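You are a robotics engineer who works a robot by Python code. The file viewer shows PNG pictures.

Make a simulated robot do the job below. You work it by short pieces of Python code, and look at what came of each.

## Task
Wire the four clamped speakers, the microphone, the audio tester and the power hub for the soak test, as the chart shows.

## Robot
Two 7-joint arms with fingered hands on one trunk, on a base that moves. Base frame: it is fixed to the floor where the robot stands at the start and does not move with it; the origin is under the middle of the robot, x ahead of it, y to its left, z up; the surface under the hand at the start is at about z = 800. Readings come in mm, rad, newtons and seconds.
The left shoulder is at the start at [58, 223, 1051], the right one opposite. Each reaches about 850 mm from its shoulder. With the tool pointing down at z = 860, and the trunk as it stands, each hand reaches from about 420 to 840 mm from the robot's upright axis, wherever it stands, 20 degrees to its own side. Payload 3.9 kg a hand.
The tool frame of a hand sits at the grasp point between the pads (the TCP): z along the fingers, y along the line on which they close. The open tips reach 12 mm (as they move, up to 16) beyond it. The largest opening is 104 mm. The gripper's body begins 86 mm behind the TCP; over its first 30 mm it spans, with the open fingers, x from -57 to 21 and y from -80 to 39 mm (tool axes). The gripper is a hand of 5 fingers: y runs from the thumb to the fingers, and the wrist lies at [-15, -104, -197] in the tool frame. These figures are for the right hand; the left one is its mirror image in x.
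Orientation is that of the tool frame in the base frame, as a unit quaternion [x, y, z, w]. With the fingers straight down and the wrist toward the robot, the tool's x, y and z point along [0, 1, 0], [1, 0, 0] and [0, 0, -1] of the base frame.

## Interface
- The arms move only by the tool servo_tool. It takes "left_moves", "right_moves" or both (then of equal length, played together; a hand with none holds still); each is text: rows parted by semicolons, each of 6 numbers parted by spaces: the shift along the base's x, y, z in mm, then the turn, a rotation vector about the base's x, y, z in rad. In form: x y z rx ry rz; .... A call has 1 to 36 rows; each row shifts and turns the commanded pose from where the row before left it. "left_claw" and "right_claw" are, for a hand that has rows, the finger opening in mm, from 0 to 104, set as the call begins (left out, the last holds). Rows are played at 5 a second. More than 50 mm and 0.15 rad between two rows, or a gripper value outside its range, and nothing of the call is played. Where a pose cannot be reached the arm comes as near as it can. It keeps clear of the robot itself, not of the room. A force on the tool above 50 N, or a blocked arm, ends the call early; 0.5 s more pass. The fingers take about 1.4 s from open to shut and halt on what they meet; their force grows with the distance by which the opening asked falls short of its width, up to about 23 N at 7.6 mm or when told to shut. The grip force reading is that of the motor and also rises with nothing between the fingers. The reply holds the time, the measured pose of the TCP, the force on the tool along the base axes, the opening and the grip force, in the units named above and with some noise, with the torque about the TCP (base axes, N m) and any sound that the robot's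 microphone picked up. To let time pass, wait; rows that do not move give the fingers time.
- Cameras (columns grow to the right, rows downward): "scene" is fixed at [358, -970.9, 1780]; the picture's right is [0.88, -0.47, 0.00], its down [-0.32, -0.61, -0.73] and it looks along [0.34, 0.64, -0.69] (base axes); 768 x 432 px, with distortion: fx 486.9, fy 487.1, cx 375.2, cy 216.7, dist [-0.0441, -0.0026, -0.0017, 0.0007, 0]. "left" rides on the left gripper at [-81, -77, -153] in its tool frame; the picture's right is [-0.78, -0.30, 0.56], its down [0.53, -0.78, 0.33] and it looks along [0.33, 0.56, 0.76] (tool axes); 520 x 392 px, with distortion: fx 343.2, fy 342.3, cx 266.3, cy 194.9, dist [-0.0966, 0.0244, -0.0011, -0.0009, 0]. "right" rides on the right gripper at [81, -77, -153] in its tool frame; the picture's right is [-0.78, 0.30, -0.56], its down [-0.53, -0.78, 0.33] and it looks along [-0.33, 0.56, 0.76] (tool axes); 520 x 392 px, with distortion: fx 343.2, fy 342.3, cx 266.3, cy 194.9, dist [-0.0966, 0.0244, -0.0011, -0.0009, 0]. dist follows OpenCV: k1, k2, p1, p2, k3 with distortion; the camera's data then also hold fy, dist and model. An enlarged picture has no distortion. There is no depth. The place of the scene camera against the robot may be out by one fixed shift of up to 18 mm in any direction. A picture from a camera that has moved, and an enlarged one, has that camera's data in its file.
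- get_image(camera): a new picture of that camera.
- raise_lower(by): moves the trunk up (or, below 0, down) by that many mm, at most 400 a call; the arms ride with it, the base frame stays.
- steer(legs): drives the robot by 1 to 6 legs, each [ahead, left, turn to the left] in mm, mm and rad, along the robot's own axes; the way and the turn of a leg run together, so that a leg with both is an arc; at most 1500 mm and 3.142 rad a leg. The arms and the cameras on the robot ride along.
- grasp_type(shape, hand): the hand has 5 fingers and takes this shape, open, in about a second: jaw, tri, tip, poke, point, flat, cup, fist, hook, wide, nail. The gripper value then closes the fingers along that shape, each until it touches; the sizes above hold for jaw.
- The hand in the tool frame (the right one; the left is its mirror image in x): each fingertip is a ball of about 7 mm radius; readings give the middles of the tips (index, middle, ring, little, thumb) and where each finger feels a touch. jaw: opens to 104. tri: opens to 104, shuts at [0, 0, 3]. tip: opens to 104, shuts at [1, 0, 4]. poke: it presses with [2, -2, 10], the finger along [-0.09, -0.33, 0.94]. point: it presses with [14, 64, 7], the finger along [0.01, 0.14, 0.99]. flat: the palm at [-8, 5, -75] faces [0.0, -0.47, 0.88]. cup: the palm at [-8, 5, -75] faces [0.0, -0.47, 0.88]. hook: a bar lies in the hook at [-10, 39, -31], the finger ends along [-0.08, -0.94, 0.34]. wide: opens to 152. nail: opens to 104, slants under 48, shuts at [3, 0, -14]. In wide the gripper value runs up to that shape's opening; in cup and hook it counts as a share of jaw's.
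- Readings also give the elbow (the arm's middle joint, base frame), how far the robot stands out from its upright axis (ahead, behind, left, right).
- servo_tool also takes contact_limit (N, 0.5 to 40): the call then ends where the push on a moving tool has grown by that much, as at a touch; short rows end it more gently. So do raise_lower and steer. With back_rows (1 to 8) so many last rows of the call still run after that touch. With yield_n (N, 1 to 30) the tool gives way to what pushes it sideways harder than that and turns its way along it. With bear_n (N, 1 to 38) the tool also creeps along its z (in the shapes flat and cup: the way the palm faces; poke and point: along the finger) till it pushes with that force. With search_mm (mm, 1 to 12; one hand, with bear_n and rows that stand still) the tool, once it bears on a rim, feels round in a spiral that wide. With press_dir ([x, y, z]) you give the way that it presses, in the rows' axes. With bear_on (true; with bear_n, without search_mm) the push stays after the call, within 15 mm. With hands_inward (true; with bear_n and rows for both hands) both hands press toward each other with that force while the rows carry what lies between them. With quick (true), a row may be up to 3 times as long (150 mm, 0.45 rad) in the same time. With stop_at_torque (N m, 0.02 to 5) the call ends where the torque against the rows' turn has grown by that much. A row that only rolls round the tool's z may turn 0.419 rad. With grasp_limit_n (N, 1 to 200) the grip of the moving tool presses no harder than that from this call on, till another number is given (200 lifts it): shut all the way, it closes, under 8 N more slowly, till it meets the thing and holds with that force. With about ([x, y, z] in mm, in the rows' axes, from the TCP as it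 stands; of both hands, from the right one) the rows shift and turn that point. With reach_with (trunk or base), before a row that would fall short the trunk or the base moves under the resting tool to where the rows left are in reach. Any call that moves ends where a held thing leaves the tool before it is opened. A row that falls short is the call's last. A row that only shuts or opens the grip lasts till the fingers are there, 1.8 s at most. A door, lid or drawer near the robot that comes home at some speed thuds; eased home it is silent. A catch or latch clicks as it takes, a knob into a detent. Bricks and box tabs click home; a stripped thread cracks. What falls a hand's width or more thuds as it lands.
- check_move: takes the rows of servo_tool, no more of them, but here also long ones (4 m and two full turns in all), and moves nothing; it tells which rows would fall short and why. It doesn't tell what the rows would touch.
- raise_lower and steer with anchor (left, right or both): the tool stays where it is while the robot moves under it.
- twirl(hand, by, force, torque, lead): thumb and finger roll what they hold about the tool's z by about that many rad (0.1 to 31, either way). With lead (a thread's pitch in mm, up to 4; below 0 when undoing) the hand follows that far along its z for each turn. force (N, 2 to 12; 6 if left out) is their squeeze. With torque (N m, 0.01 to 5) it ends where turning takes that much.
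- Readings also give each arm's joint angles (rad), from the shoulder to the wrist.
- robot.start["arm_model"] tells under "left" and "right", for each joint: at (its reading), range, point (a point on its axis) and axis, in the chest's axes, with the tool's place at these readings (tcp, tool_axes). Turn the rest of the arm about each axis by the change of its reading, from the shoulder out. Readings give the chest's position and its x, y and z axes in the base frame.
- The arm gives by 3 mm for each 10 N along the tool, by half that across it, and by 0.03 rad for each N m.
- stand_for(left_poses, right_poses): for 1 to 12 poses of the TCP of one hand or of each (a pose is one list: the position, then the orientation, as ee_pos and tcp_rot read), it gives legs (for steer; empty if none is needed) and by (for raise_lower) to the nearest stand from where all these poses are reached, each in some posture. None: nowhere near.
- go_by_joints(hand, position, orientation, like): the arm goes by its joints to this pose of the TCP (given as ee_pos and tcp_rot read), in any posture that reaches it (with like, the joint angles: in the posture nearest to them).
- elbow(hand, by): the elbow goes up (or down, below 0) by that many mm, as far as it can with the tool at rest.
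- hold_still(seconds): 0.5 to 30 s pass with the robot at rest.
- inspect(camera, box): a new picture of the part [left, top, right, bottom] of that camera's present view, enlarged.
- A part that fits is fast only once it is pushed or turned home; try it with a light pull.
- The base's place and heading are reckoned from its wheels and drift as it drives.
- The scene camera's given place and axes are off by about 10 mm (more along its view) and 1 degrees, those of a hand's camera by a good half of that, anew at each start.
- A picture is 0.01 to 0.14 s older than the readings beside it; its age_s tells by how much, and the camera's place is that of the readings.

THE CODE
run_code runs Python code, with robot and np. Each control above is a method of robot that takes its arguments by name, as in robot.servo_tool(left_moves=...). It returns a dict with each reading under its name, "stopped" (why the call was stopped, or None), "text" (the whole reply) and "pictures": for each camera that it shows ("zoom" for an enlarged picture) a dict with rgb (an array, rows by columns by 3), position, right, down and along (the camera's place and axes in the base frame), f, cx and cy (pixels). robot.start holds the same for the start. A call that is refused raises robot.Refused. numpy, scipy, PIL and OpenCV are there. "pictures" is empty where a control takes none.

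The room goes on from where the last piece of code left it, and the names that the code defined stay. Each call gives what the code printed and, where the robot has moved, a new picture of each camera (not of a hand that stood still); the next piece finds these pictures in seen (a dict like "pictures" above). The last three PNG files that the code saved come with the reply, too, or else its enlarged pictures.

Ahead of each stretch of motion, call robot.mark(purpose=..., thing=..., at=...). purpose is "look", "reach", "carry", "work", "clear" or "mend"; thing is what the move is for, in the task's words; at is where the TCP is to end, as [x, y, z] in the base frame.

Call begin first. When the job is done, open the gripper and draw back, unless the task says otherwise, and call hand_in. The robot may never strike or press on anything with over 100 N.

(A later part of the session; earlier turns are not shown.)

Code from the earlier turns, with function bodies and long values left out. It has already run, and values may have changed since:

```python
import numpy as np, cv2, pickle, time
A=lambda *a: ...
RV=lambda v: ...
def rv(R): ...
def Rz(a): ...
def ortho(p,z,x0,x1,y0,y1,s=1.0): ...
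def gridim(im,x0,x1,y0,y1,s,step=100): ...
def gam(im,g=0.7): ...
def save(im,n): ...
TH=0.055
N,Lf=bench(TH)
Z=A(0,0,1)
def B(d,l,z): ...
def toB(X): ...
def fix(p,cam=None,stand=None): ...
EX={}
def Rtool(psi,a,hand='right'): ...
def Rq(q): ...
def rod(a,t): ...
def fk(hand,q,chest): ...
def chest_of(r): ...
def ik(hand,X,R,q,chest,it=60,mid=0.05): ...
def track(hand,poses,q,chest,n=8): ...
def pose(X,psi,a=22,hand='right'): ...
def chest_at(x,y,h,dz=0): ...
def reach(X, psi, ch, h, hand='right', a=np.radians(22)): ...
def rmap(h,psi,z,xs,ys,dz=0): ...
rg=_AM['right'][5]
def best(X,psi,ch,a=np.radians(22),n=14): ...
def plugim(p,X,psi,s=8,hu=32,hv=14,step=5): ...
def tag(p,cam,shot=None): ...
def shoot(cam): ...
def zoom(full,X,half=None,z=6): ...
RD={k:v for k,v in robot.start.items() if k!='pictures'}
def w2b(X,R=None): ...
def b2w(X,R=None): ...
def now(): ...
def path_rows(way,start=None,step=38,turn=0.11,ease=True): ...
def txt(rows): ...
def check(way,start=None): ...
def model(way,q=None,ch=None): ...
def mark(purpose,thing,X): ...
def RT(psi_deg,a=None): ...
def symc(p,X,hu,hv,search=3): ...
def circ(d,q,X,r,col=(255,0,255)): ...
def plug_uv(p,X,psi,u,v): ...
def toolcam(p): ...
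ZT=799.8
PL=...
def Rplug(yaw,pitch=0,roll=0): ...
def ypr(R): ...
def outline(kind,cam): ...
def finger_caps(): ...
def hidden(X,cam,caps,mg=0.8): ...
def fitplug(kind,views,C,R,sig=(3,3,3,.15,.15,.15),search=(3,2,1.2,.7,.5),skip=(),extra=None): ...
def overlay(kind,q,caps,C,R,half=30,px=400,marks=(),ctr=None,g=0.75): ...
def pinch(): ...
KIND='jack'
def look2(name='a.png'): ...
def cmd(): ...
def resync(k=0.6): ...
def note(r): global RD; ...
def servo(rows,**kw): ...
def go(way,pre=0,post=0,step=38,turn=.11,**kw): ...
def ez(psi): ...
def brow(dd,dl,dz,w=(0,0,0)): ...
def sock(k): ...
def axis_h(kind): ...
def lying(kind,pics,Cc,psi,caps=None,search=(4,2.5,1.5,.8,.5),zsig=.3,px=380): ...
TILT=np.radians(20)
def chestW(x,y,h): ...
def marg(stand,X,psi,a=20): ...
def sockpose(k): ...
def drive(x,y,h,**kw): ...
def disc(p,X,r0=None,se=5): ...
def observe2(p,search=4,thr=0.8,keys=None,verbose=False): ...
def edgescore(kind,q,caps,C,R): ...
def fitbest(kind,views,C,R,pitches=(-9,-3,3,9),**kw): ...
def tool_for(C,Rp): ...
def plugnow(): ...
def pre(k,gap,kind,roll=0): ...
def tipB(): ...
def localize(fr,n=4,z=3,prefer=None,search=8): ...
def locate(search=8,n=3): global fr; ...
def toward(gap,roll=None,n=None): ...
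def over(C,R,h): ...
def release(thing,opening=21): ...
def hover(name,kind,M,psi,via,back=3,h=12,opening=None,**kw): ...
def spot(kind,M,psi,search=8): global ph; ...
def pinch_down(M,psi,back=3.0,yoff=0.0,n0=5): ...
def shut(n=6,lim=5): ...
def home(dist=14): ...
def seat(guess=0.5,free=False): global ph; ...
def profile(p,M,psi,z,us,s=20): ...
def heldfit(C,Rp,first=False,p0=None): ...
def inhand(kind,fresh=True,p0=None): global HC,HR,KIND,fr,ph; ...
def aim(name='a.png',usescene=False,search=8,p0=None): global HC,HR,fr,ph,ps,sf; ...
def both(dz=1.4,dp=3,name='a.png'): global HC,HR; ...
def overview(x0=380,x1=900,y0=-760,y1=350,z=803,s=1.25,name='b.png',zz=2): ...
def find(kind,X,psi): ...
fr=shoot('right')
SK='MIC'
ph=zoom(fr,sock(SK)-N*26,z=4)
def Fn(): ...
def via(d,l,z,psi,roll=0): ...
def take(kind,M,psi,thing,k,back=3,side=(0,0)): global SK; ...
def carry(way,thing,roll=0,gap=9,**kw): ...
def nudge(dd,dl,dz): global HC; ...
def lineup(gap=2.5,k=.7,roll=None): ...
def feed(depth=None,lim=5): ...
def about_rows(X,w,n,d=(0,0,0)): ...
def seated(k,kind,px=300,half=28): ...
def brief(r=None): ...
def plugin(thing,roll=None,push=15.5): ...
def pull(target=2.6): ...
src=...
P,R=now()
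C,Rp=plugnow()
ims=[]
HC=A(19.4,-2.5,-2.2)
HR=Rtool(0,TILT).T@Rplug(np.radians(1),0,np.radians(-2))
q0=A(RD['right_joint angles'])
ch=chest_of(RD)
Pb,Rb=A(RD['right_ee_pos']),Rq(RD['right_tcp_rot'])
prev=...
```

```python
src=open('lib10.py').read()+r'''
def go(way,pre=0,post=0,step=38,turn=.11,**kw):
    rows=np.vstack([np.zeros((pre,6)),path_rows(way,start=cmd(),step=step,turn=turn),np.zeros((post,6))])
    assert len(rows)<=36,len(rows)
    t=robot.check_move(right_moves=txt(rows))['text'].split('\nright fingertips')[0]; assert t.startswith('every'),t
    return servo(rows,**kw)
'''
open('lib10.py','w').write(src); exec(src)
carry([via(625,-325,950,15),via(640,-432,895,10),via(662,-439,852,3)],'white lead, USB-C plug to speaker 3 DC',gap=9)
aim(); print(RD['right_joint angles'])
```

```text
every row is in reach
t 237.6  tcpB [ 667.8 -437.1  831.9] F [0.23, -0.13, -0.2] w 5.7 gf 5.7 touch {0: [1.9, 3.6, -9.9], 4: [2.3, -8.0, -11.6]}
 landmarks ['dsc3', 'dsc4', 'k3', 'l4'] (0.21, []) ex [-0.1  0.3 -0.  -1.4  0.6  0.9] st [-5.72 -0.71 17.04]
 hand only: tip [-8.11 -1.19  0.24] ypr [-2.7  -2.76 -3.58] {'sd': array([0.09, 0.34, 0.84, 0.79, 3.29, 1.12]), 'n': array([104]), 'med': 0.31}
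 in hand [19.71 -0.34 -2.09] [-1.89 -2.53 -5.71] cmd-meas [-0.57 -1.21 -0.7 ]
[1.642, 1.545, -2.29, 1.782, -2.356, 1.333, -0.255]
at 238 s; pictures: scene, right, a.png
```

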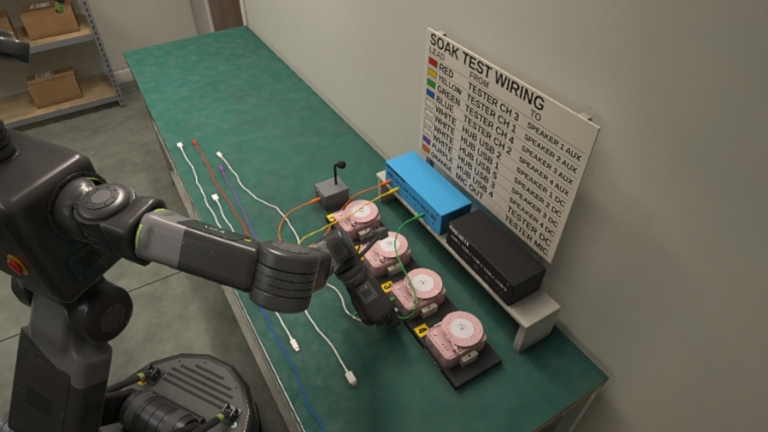

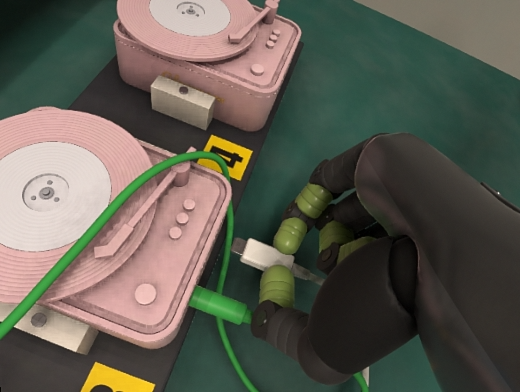

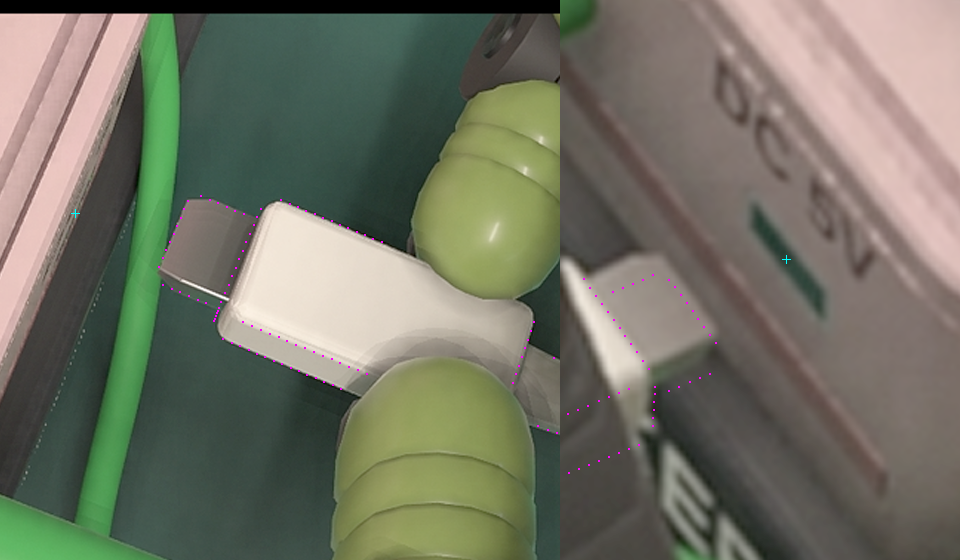

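```python
src=open('lib10.py').read()+r'''
def setplug(dtip,yaw,pitch,roll):
    """shift the estimated tip by dtip (bench axes) and set the plug's angles (deg, against the socket)"""
    global HC,HR
    P,R=now(); C,Rp=plugnow(); pl=PL[KIND]['pl']; T=C+Rp[:,0]*pl+B(*dtip); Rn=Rplug(TH+np.radians(yaw),np.radians(pitch),np.radians(roll))
    HC=R.T@(T-Rn[:,0]*pl-P); HR=R.T@Rn; print('   tip',tipB(),'in hand',HC,ypr(Rtool(0,TILT)@HR))
'''
open('lib10.py','w').write(src); exec(src)
setplug((.3,.5,1.15),-1.2,.5,.5)
mark('work','white USB-C plug into speaker 3 DC',pre(SK,-6.7,KIND)[0])
lineup(roll=2); r=feed()
aim(p0=0)
```

```text
tip [-7.81 -0.69  1.39] in hand [20.23 -0.7  -2.7 ] [-0.26  0.68 -1.64]
t 238.4  tcpB [ 672.2 -435.3  831.1] F [0.4, -0.7, -1.2] w 5.8 gf 5.7 touch {0: [2.4, 3.8, -9.8], 4: [2.2, -7.4, -12.2]}
   tip [-3.49  1.08  0.41] cmd-meas [ 0.81 -1.6  -0.59]
t 240.6 STOP stopped in row 8 (right hand): the force tcpB [ 679.2 -436.1  831.6] F [0.6, -0.8, 0.7] w 5.3 gf 12.3 touch {0: [0.0, 4.1, -8.3], 4: [-0.5, -9.1, -8.4]}
   tip [3.55 0.39 1.01]
 landmarks ['dsc3', 'dsc4', 'k3', 'l4', 'sp3'] (0.73, []) ex [-0.8  0.3  0.2 -1.1  0.4  0.3] st [-5.57 -0.64 17.  ]
 hand only: tip [2.94 1.63 2.59] ypr [ -2.53  -3.69 -26.55] {'sd': array([0.11, 0.35, 0.91, 1.66, 3.48, 0.38]), 'n': array([72]), 'med': 0.5}
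 in hand [20.19 -2.23 -4.7 ] [ -2.8   -3.17 -30.14] cmd-meas [0. 0. 0.]
at 241 s; pictures: scene, right, a.png
```

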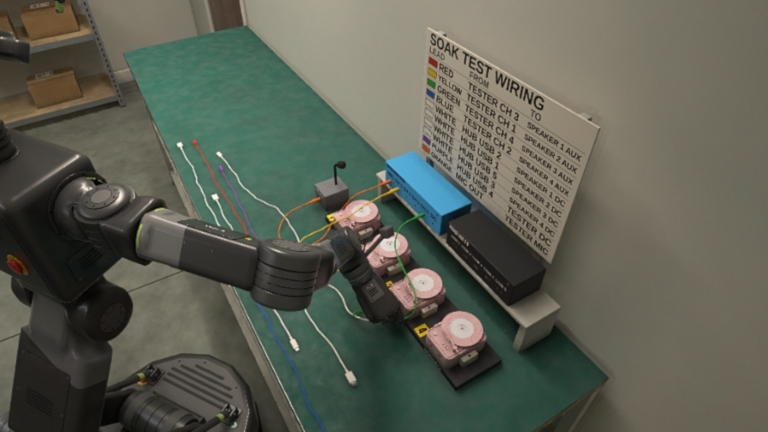

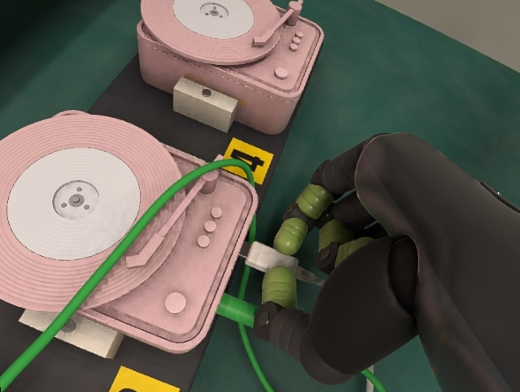

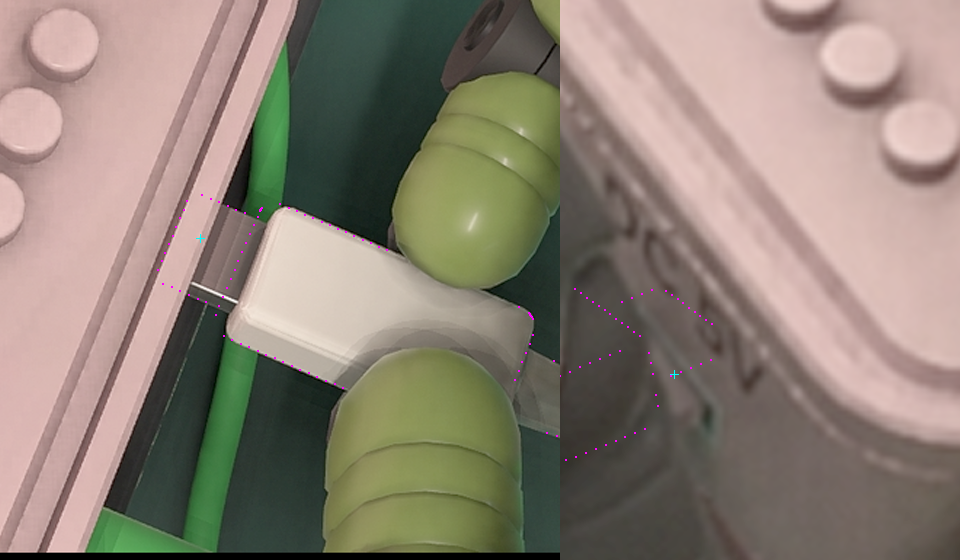

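```python
HC=A(18.3,-1.2,-2.7); HR=Rtool(0,TILT).T@Rplug(0,np.radians(1),np.radians(-1.6))
r=home(14); i0=seat(0); save(i0,'a.png')
```

```text
t 241.8  tcpB [ 688.8 -436.3  831. ] F [-10.3, -2.2, 1.6] w 5.3 gf 23.0 touch {0: [-0.9, 4.3, -6.6], 4: [-2.5, -9.3, -7.7]}
    off the command by [-4.69 -0.58 -0.6 ] [-1.68  3.98 -2.17]
   tip [11.18  0.6  -0.18]
 landmarks ['dsc3', 'dsc4', 'k3', 'l4', 'sp3'] (0.33, []) ex [-0.5 -0.1  0.2 -0.5  0.3  1.1] st [-5.44 -0.59 16.89]
 seat [-1.59  0.87 -0.39] [-0.16  0.59 -0.62] [(3.59, -1.6), (3.58, -1.6)]
at 242 s; pictures: scene, right, a.png
```

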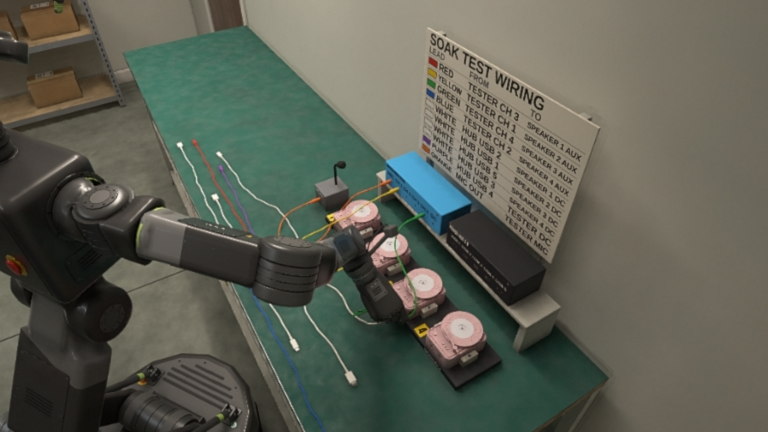

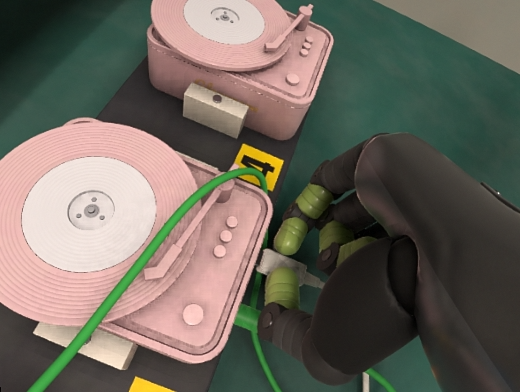

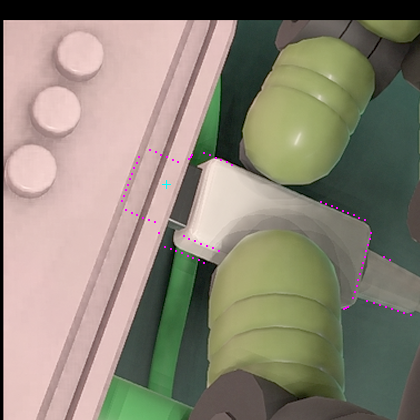

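```python
p6=zoom(fr,sock(SK)-N*14,z=5); sf=shoot('scene'); ps=zoom(sf,sock(SK)); caps=finger_caps(); q=fix(p6); best=[]
for p0 in (0,12,24):
    Rp=Rplug(TH+np.radians(p0*.3),np.radians(p0)); C=sock(SK)-Rp[:,0]*5.5
    C1,R1,inf=fitplug('C',[(q,caps)],C,Rp,sig=(3,1,1,.06,.3,.2),search=(2.5,1.5,1,.7,.5)); best.append((edgescore('C',q,caps,C1,R1),C1,R1)); print(toB(C1+6.7*R1[:,0])-toB(sock(SK)),ypr(Rz(-TH)@R1),inf,best[-1][0])
_,C1,R1=max(best,key=lambda o:o[0])
save(np.hstack([overlay('C',q,caps,C1,R1,20,560,[sock(SK)],ctr=sock(SK)-N*14,g=.8),overlay('C',fix(ps),[],C1,R1,25,560,[sock(SK)],ctr=sock(SK)-N*5,g=.6)]),'a.png')
```

```text
[1.47 1.22 2.38] [ 6.21 20.17 -6.38] {'sd': array([0.12, 0.33, 0.84, 1.61, 0.77, 0.3 ]), 'n': array([63]), 'med': 0.53} 4.506189346313477
[1.41 0.87 1.48] [ 5.94 19.59 -5.64] {'sd': array([0.12, 0.34, 0.88, 1.7 , 0.8 , 0.32]), 'n': array([63]), 'med': 0.68} 4.5332489013671875
[1.35 0.64 0.63] [ 5.86 18.99 -5.39] {'sd': array([0.13, 0.36, 0.94, 1.69, 0.85, 0.32]), 'n': array([63]), 'med': 0.61} 4.390981674194336
at 242 s; pictures: a.png
```

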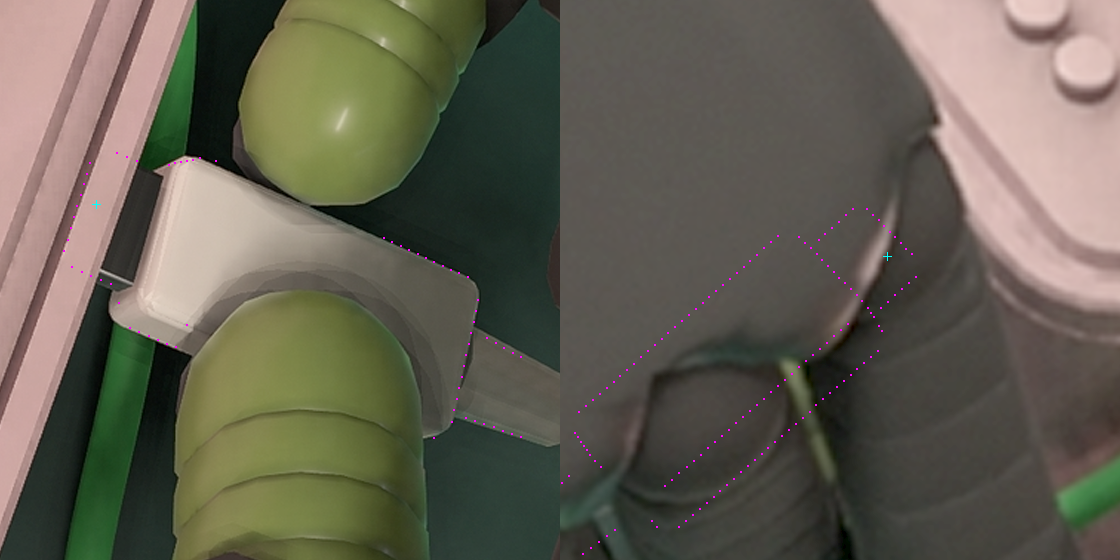

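```python
P,R=now(); tc=RD['right_touch']; pv=P+R@((A(tc[0])+A(tc[4]))/2); print('pinch vs socket',toB(pv)-toB(sock(SK)),'in plug frame',R1.T@(pv-C1))
mark('mend','white USB-C plug into speaker 3 DC',P+B(-2,0,6))
r=servo([brow(-2,0,.5),brow(-1,0,1.5),brow(-.6,0,2),brow(-.3,0,2),np.zeros(6),np.zeros(6)])
def look6(p0=5,name='a.png'):
    global C1,R1
    locate(n=2); p6=zoom(fr,sock(SK)-N*14,z=5); caps=finger_caps(); q=fix(p6); best=[]; pl=PL[KIND]['pl']
    for p_,g in ((p0,pl-1.5),(p0+10,pl-1.5),(p0-8,pl-1.5),(0,1)):
        Rp=Rplug(TH+np.radians(p_*.3),np.radians(p_)); C=sock(SK)-Rp[:,0]*g
        ex=lambda C,R:(toB(C+R[:,0]*((sock(SK)-C)@N))-toB(sock(SK)))[1:]/.4
        C1,R1,inf=fitplug(KIND,[(q,caps)],C,Rp,sig=(3,2,2,.06,.3,.2),search=(2.5,1.5,1,.7,.5),extra=ex,skip=[(0,'pin')]); best.append((edgescore(KIND,q,caps,C1,R1),C1,R1))
    print([(round(o[0],2),round(float((sock(SK)-o[1])@N),1),round(ypr(o[2])[1])) for o in best])
    _,C1,R1=max(best,key=lambda o:o[0]); print(' front',toB(C1)-toB(sock(SK)),ypr(Rz(-TH)@R1))
    save(overlay(KIND,q,caps,C1,R1,20,520,[sock(SK)],ctr=sock(SK)-N*14,g=.8),name)
look6()
```

```text
pinch vs socket [-15.74   2.11  -2.59] in plug frame [-10.61   2.81   2.12]
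t 243.2  tcpB [ 688.7 -436.8  837.4] F [-4.09, -1.24, 0.44] w 4.9 gf 22.7 touch {0: [0.3, 3.7, -9.3], 4: [-1.4, -8.5, -6.5]}
 landmarks ['dsc3', 'dsc4', 'l4', 'sp3', 'sp4'] (0.4, []) ex [-1.   0.2  0.  -1.6 -0.8  0.8] st [-5.24 -0.54 16.81]
[(4.35, 4.2, -1), (4.32, 4.2, -1), (4.36, 4.2, -1), (3.33, 1.7, -12)]
 front [-4.2   0.64 -0.16] [-4.21 -1.06 -3.69]
at 243 s; pictures: scene, right, a.png
```

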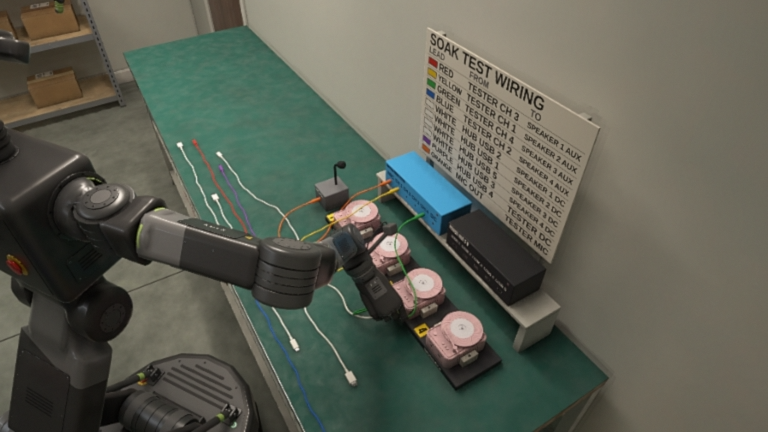

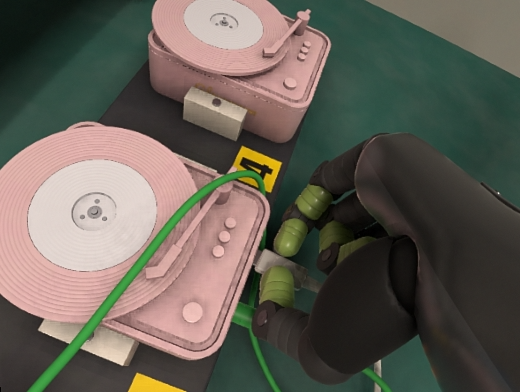

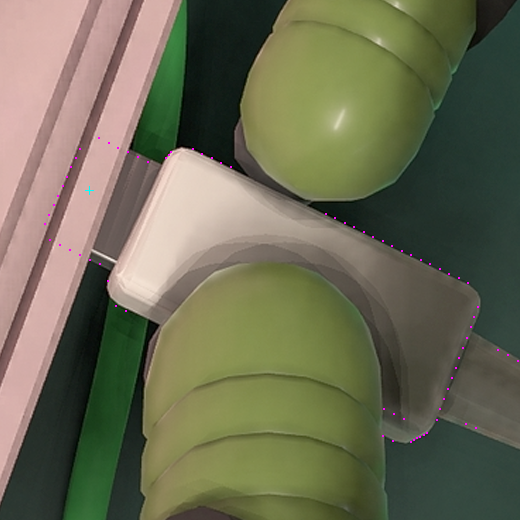

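```python
brief(); print(RD['right_fingertips'], RD['right_force'], RD['right_wrist_torque']); print('cmd-meas',toB(cmd()[0]-now()[0]))
fr=shoot('right'); sf=shoot('scene')
p1=zoom(fr,sock(SK)-N*16,z=4); p2=zoom(sf,sock(SK)-N*16,z=6)
save(np.hstack([cv2.resize(gam(p1['rgb'],.7),(780,588),interpolation=cv2.INTER_CUBIC)]),'a.png')
save(gam(p2['rgb'],.7),'b.png')
save(gam(fr['rgb'],.8),'c.png')
```

```text
t 243.2  tcpB [ 689.1 -436.6  837.4] F [-4.09, -1.24, 0.44] w 4.9 gf 22.7 touch {0: [0.3, 3.7, -9.3], 4: [-1.4, -8.5, -6.5]}
[[3.8, 7.8, -13.3], [-7.5, -3.3, -59.0], [-26.2, -4.1, -66.7], [-36.9, -5.6, -70.8], [3.0, -12.9, -13.9]] [-4.6, -0.7, 0.2] [0.01, -0.05, 0.01]
cmd-meas [1.03 1.12 0.2 ]
at 243 s; pictures: a.png, b.png, c.png
```

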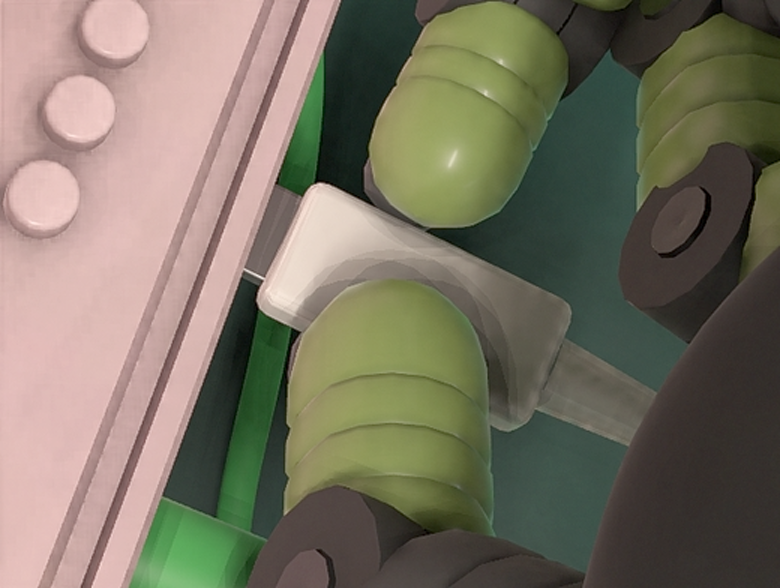

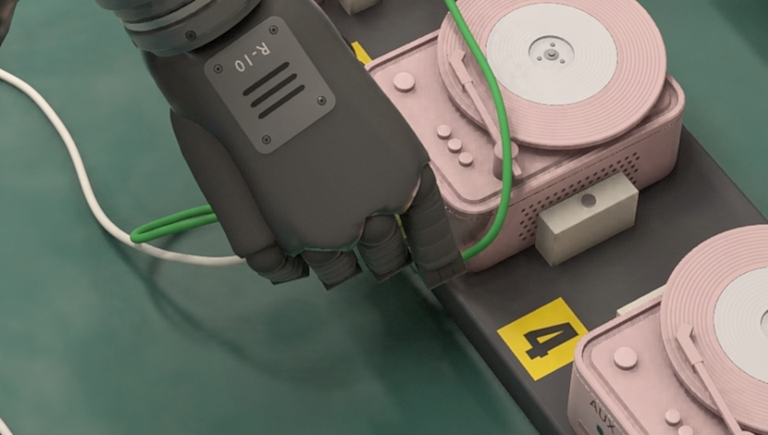

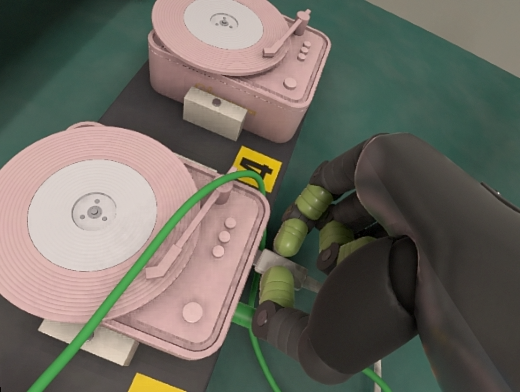

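```python
P,R=now(); print('tool ypr vs RT(TH)',np.degrees(rv(R@RT(np.degrees(TH)).T)))
for i in (0,4): print(i,'tip',toB(P+R@A(RD['right_fingertips'][i]))-toB(sock(SK)),'touch',toB(P+R@A(RD['right_touch'][i]))-toB(sock(SK)))
print(toB(sock(SK)))
import inspect as _i
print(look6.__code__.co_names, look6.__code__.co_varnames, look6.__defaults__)
print(look6())
```

```text
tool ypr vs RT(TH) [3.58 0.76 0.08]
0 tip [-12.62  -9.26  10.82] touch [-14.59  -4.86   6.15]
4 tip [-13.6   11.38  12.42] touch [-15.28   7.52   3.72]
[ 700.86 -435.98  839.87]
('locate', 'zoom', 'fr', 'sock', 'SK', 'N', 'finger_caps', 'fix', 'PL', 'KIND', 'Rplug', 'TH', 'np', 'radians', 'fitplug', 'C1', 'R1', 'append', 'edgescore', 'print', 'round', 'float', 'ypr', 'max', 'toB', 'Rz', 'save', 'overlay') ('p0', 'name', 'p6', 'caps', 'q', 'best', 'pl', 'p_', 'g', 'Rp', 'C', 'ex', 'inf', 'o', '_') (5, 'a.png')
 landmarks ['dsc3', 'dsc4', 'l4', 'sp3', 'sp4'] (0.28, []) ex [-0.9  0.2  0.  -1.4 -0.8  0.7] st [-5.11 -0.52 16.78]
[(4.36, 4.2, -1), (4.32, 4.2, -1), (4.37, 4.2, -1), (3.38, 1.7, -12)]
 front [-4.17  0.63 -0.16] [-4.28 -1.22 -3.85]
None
at 243 s; pictures: a.png
```

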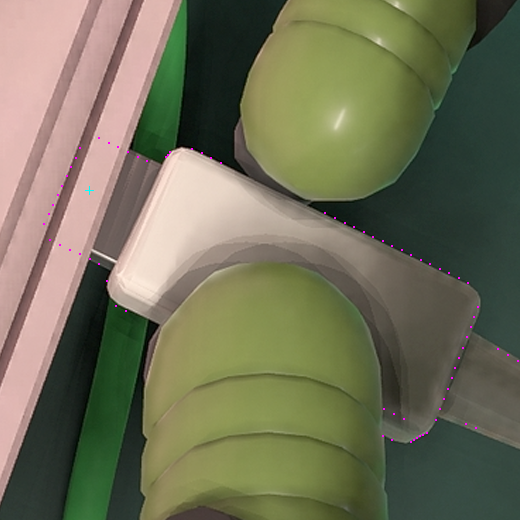

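```python
mark('work','white lead USB-C plug into speaker 3 DC',now()[0]+N*4.2)
r=servo([brow(.6,-1.0,-.2),brow(1,-.8,-.2),brow(1.2,0,0),brow(1.2,0,0),np.zeros(6),np.zeros(6)])
print(r['right_force'],r['right_fingertips'][0],r['right_fingertips'][4],'cmd-meas',toB(cmd()[0]-now()[0]))
look6()
```

```text
t 244.9  tcpB [ 690.8 -436.7  835.2] F [-10.58, 1.15, 1.16] w 3.7 gf 23.5 touch {0: [-0.8, 3.5, -8.2], 4: [-0.8, -8.7, -5.5]}
    off the command by [-3.55  0.31 -2.  ] [-0.02  1.97  0.07]
[-6.8, 0.1, 0.9] [4.1, 8.0, -12.9] [3.0, -12.9, -13.9] cmd-meas [ 3.54 -0.43  2.  ]
 landmarks ['dsc3', 'dsc4', 'l4', 'sp3', 'sp4'] (2.92, []) ex [ 0.1 -0.3  0.3  0.1  1.1  5.5] st [-5.01 -0.28 16.4 ]
[(3.79, 3.6, 1), (3.79, 3.6, 1), (3.79, 3.6, 1), (3.81, 3.6, 1)]
 front [-3.57  0.52 -0.34] [-3.65  0.88 10.79]
at 245 s; pictures: scene, right, a.png
```

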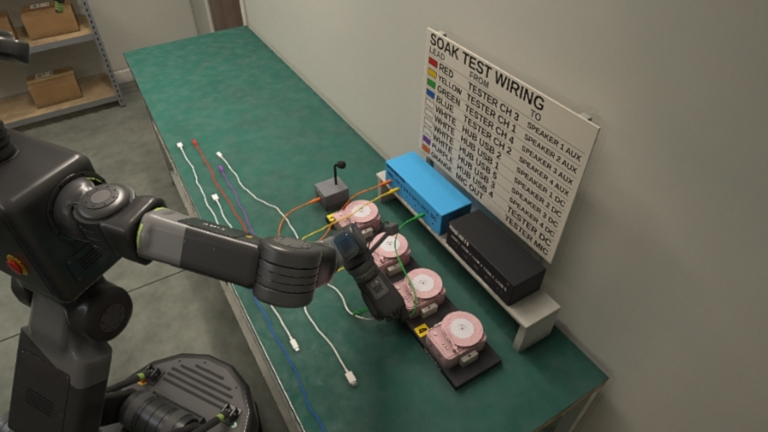

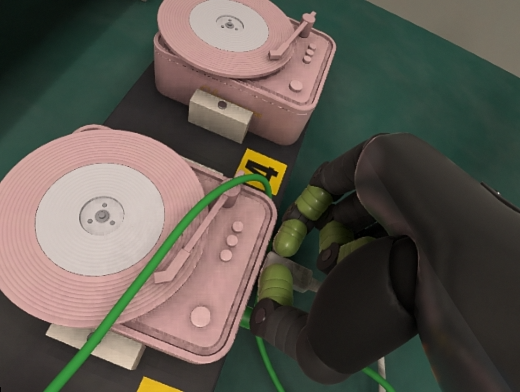

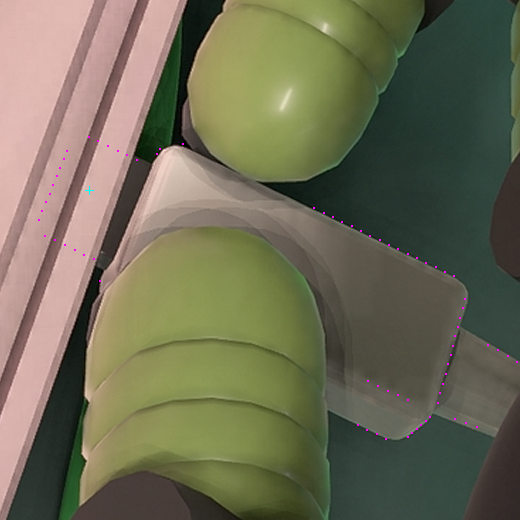

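```python
g=robot.get_image(camera='right'); print({k:v for k,v in g.items() if k not in('pictures','text') and k.startswith(('right','time'))})
fr=shoot('right'); p1=zoom(fr,sock(SK)-N*12,z=6)
save(cv2.resize(gam(p1['rgb'],.55),(1040,784),interpolation=cv2.INTER_CUBIC),'a.png')
```

```text
{}
at 245 s; pictures: a.png
```

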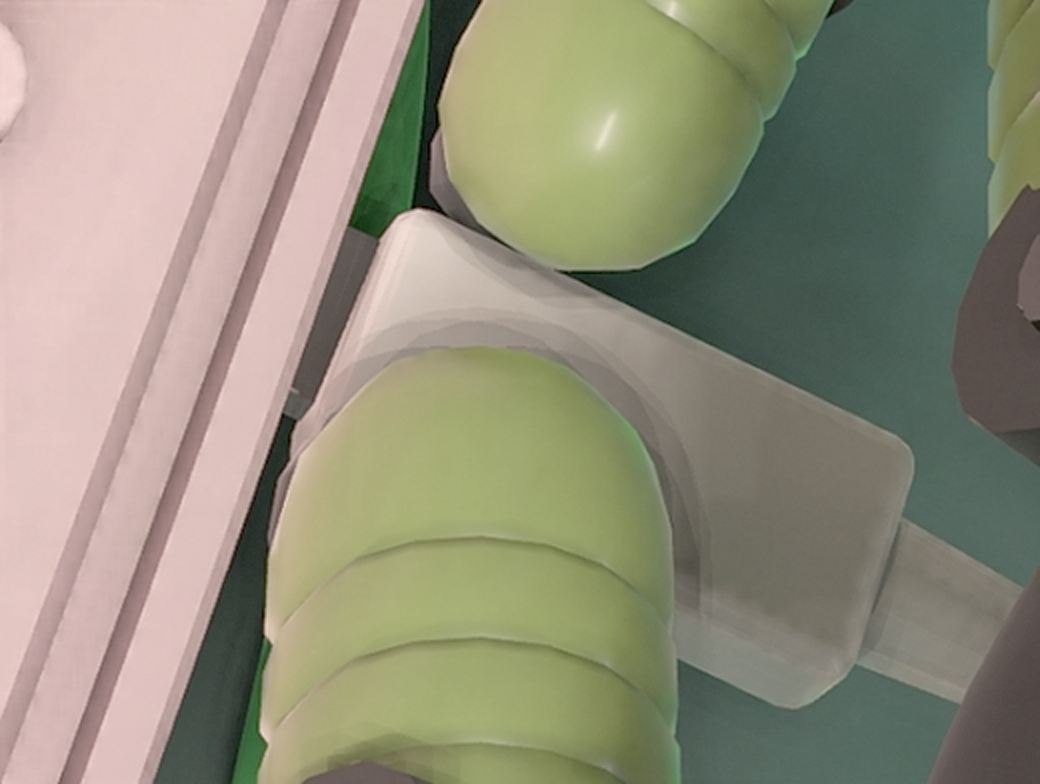

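```python
overview(400,760,-650,-150,s=1.7,name='b.png',zz=3)
q=fix(fr) if 'shot' in fr and fr['shot'] in EX else None
locate(n=2); im=ortho(fix(fr),802,520,760,-560,-300,2.5); gridim(gam(im,.6),520,760,-560,-300,2.5,20).save('a.png')
print(B(650,-445,0),B(620,-445,0),B(696,-436,0))
```

```text
landmarks ['dsc3', 'dsc4', 'k3', 'l4', 'sp3', 'sp4'] (0.35, []) ex [-0.3  0.   0.5  0.2  0.5 -0.5] st [-5.01 -0.32 16.42]
[ 671.59 -411.7     0.  ] [ 641.62 -413.21    0.  ] [ 717.07 -400.4     0.  ]
at 245 s; pictures: b.png, a.png
```

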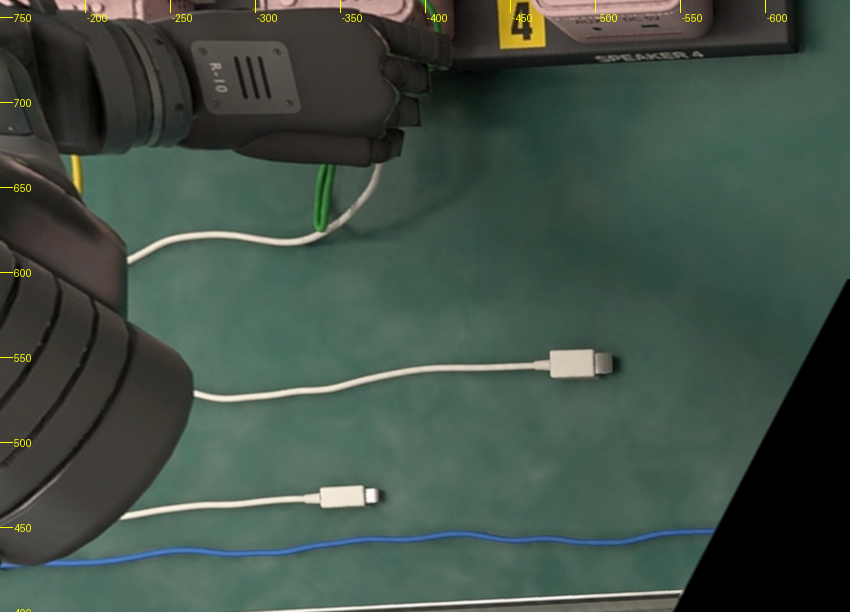

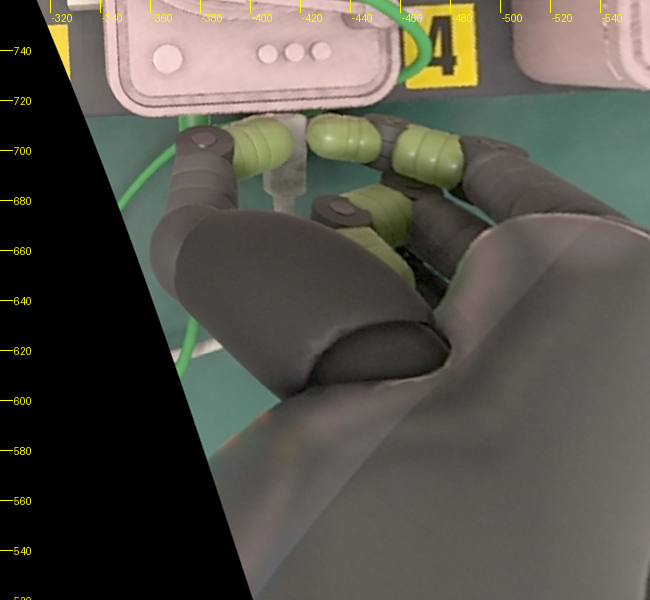

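```python
P,R=now(); C1=sock(SK)+B(-3.6,.4,-.3); R1=Rplug(TH+np.radians(-3),0,0); HC=R.T@(C1-P); HR=R.T@R1; print(HC)
psi=-8; Rt=RT(psi); Cd=B(652,-488,ZT+3.5+.3); T=Cd-Rt@HC
Pc,Rc=cmd(); mark('mend','white lead USB-C plug',T)
way=[(Pc+B(-14,0,-.5),Rc),(0.5*(Pc+T)+B(-10,6,10),RT(-2)),(T+A(0,0,7),Rt),(T,Rt)]
r=go(way,step=14,turn=.08,post=1,right_claw=0,grasp_limit_n=9)
fr=shoot('right'); save(gam(zoom(fr,now()[0],z=3)['rgb'],.7),'a.png')
```

```text
[ 7.6  -1.5  -1.88]
t 247.1  tcpB [ 646.5 -488.5  798.4] F [0.5, -0.1, 1.3] w 5.4 gf 3.6 touch {0: [-1.1, 3.8, -7.3], 4: [-0.1, -8.4, -8.4]}
at 247 s; pictures: scene, right, a.png
```

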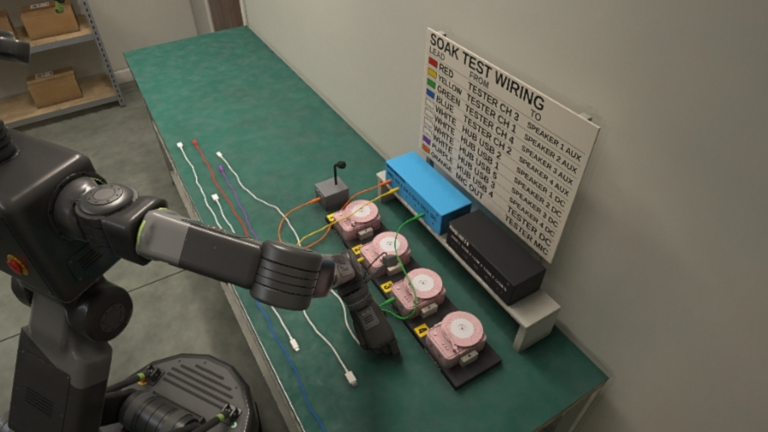

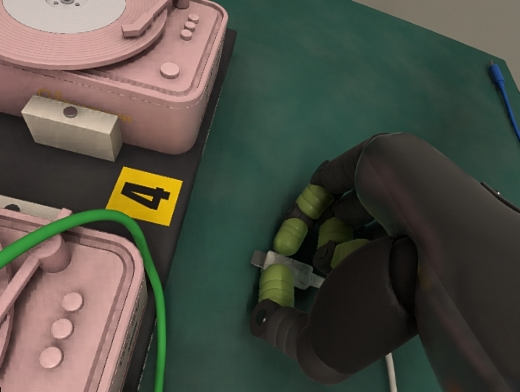

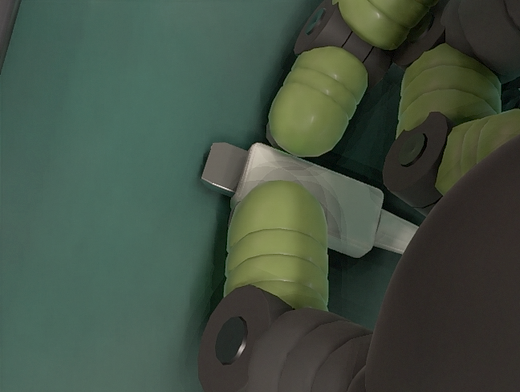

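```python
Cg=Cd-ez(psi)*31; Tg=over(Cg,Rt,7); mark('mend','white lead USB-C plug',over(Cg,Rt,0))
r=go([(cmd()[0]+A(0,0,3)-ez(psi)*6,Rt),(Tg,Rt)],pre=1,post=1,step=12,right_claw=19)
M,psi=spot('C',Cd-ez(psi)*13,psi); print(RD['right_fingertips'])
```

```text
t 249.0  tcpB [ 623.8 -481.8  799.1] F [-0.1, 0.2, -0.4] w 19.4 gf 0.0 touch None
 landmarks ['f40', 'f41', 'k4', 'l4', 'oA4', 'oD3', 'oD4', 's3D', 's4A', 's4D'] (0.14, []) ex [-0.1 -0.3 -0.4  0.   0.8  1.4] st [-4.88 -0.09 16.17]
lying C mid [ 663.96 -453.26  802.9 ] B [ 640.38 -486.01  802.9 ] ypr [-14.64   1.11  -5.05] {'sd': array([0.06, 0.13, 0.27, 0.57, 0.95, 0.38]), 'n': array([182]), 'med': 0.54}
[[2.7, 16.7, -14.9], [-8.3, -4.1, -48.1], [-24.7, -7.0, -56.1], [-36.0, -7.5, -62.6], [3.0, -17.8, -15.5]]
at 249 s; pictures: scene, right, a.png
```

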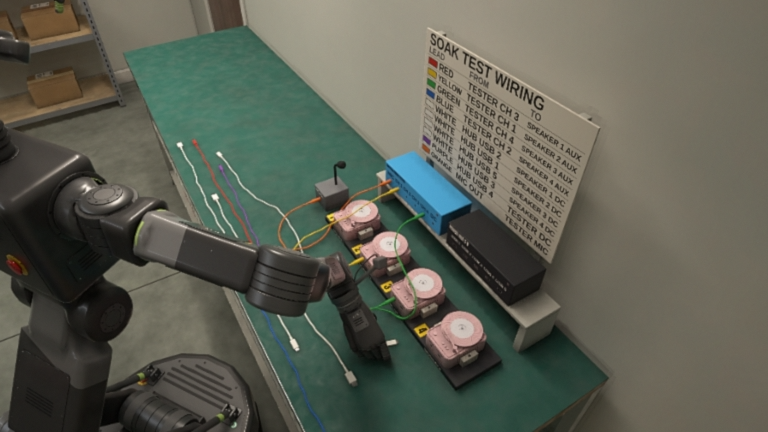

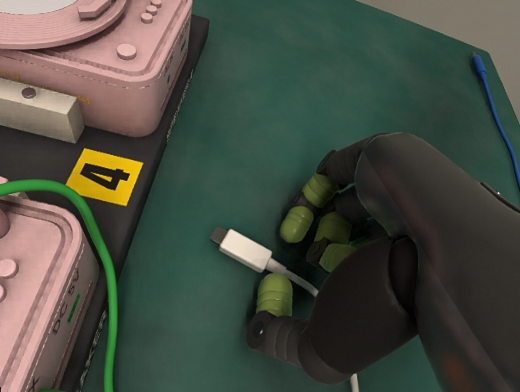

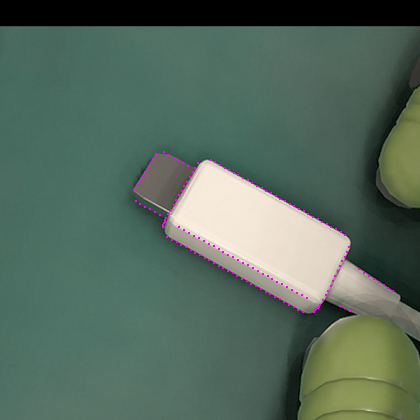

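```python
mark('mend','white lead USB-C plug',over(M-ez(psi)*18,RT(psi),0))
pinch_down(M,psi,18,n0=4); r=shut(7)
fr=shoot('right'); i0=gam(zoom(fr,now()[0]+now()[1]@A(12,-2,-7),z=4)['rgb'],.8)
if r.get('right_touch'):
    r=servo([brow(0,0,5),brow(0,0,8),brow(0,2,8),np.zeros(6)],right_claw=0,grasp_limit_n=13); print(r['right_fingertips'])
fr=shoot('right'); i1=gam(zoom(fr,now()[0]+now()[1]@A(12,-2,-7),z=4)['rgb'],.8); save(np.hstack([i0,i1]),'a.png')
sf=shoot('scene'); save(gam(zoom(sf,now()[0]+N*15+Z*5)['rgb'],.7),'b.png')
```

```text
t 250.7  tcpB [ 625.7 -482.   793.9] F [0.13, 0.53, 1.71] w 19.8 gf 0.1 touch {0: [-3.5, 19.8, -7.2], 4: [-1.9, -20.5, -8.3]}
    pinch off target [ 0.24  0.06 -0.04]
t 252.6  tcpB [ 626.4 -482.8  793.9] F [-0.21, 0.08, 3.34] w 5.0 gf 4.6 touch {0: [3.9, 4.8, -6.9], 4: [5.4, -8.0, -8.3]}
    [4.8, 7.6, -13.3] [2.9, -13.7, -14.9]
t 253.6  tcpB [ 626.3 -480.1  813.5] F [0.4, 0.6, 0.3] w 4.9 gf 5.4 touch {0: [6.5, 4.2, -7.4], 4: [6.9, -8.2, -7.9]}
[[4.8, 7.6, -13.3], [-8.0, -1.9, -57.2], [-25.0, -5.1, -65.4], [-36.4, -4.4, -69.8], [2.9, -13.7, -14.9]]
at 254 s; pictures: scene, right, a.png, b.png
```

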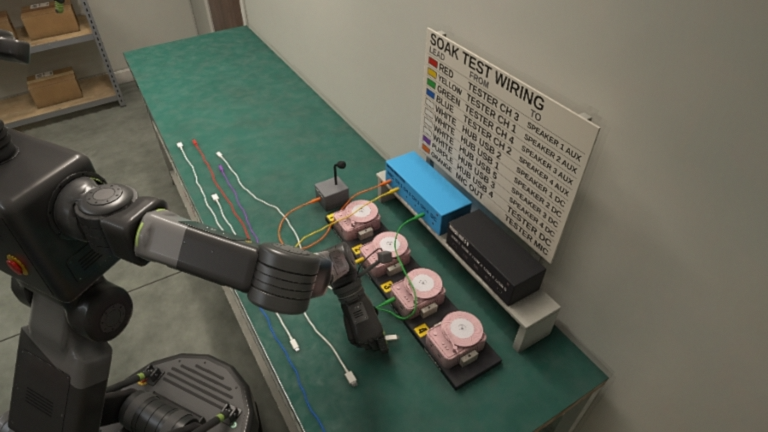

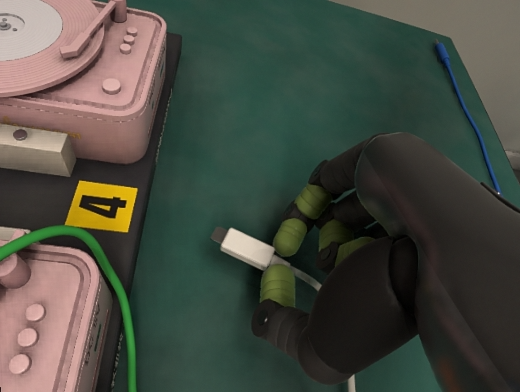

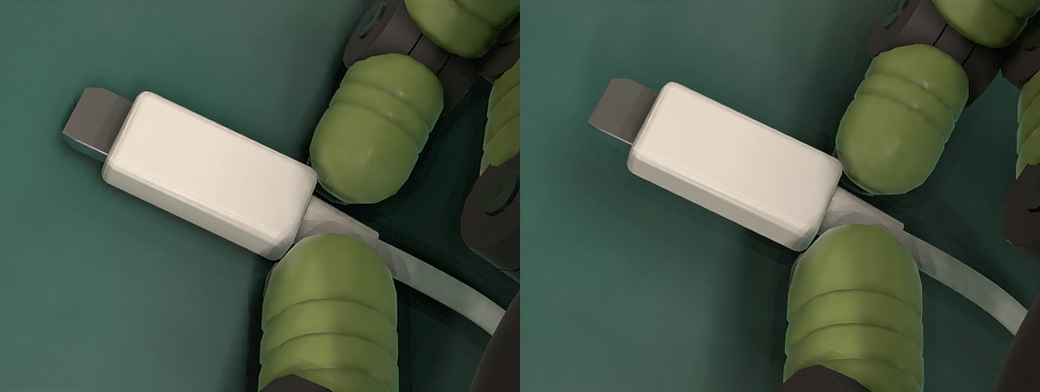

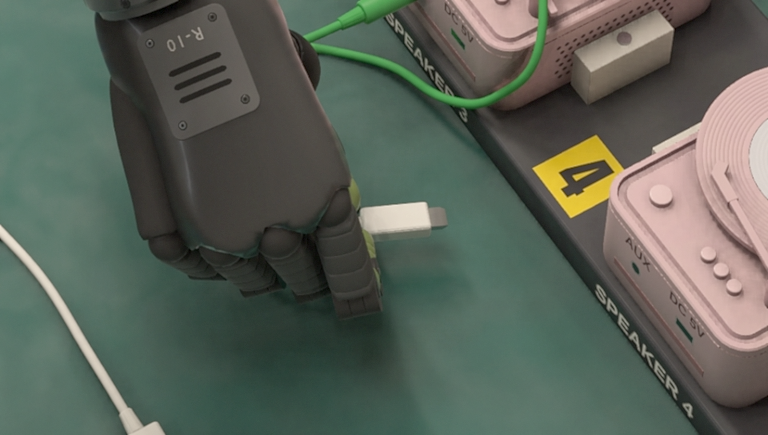

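```python
locate(n=2); P,R=now(); KIND='C'
Rp=Rplug(np.radians(psi)); C=P+R@A(3,-2.5,-8.5)+Rp[:,0]*31
ph=zoom(fr,C-Rp[:,0]*10,z=4); sf=shoot('scene'); ps=zoom(sf,C-Rp[:,0]*10); caps=finger_caps()
for V in ([(fix(ph),caps)],[(fix(ph),caps),(fix(ps),caps)]):
    C1,R1,inf=fitplug('C',V,C,Rp,sig=(5,3,3,.1,.2,.2),search=(3,2,1.2,.7,.5))
    print(R.T@(C1-P),ypr(Rz(-np.radians(psi))@R1),inf)
    for i in (0,4): print('   ball in plug frame',R1.T@(P+R@A(RD['right_fingertips'][i])-C1),'touch',R1.T@(P+R@A(RD['right_touch'][i])-C1))
save(np.hstack([overlay('C',fix(ph),caps,C1,R1,27,560,ctr=C1-R1[:,0]*15,g=.6),overlay('C',fix(ps),[],C1,R1,27,560,ctr=C1-R1[:,0]*15,g=.7)]),'a.png')
p6=zoom(fr,C1-R1[:,0]*28,z=6); save(cv2.resize(gam(p6['rgb'],.45),(1040,784),interpolation=cv2.INTER_CUBIC),'b.png')
```

```text
landmarks ['k4', 'l4', 'oA4', 'oD3', 's3D', 's4A'] (0.4, []) ex [-0.2  0.1  0.4 -0.6 -0.2 -0.1] st [-4.88 -0.17 16.2 ]
[33.53 -4.01 -7.69] [  4.49  16.87 -24.01] {'sd': array([0.13, 0.51, 1.09, 1.92, 1.9 , 0.29]), 'n': array([90]), 'med': 0.91}
   ball in plug frame [-29.76 -10.29   0.17] touch [-27.51  -5.07  -3.94]
   ball in plug frame [-30.16   8.87   9.79] touch [-26.22   6.12   1.29]
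[30.3   0.61  1.78] [-3.7  -0.46 -4.56] {'sd': array([0.06, 0.06, 0.12, 0.54, 0.58, 0.25]), 'n': array([155, 133]), 'med': 0.66}
   ball in plug frame [-28.64  -9.26   4.56] touch [-25.22  -5.25  -0.08]
   ball in plug frame [-32.36  11.72   7.04] touch [-25.83   7.05   1.49]
at 254 s; pictures: a.png, b.png
```

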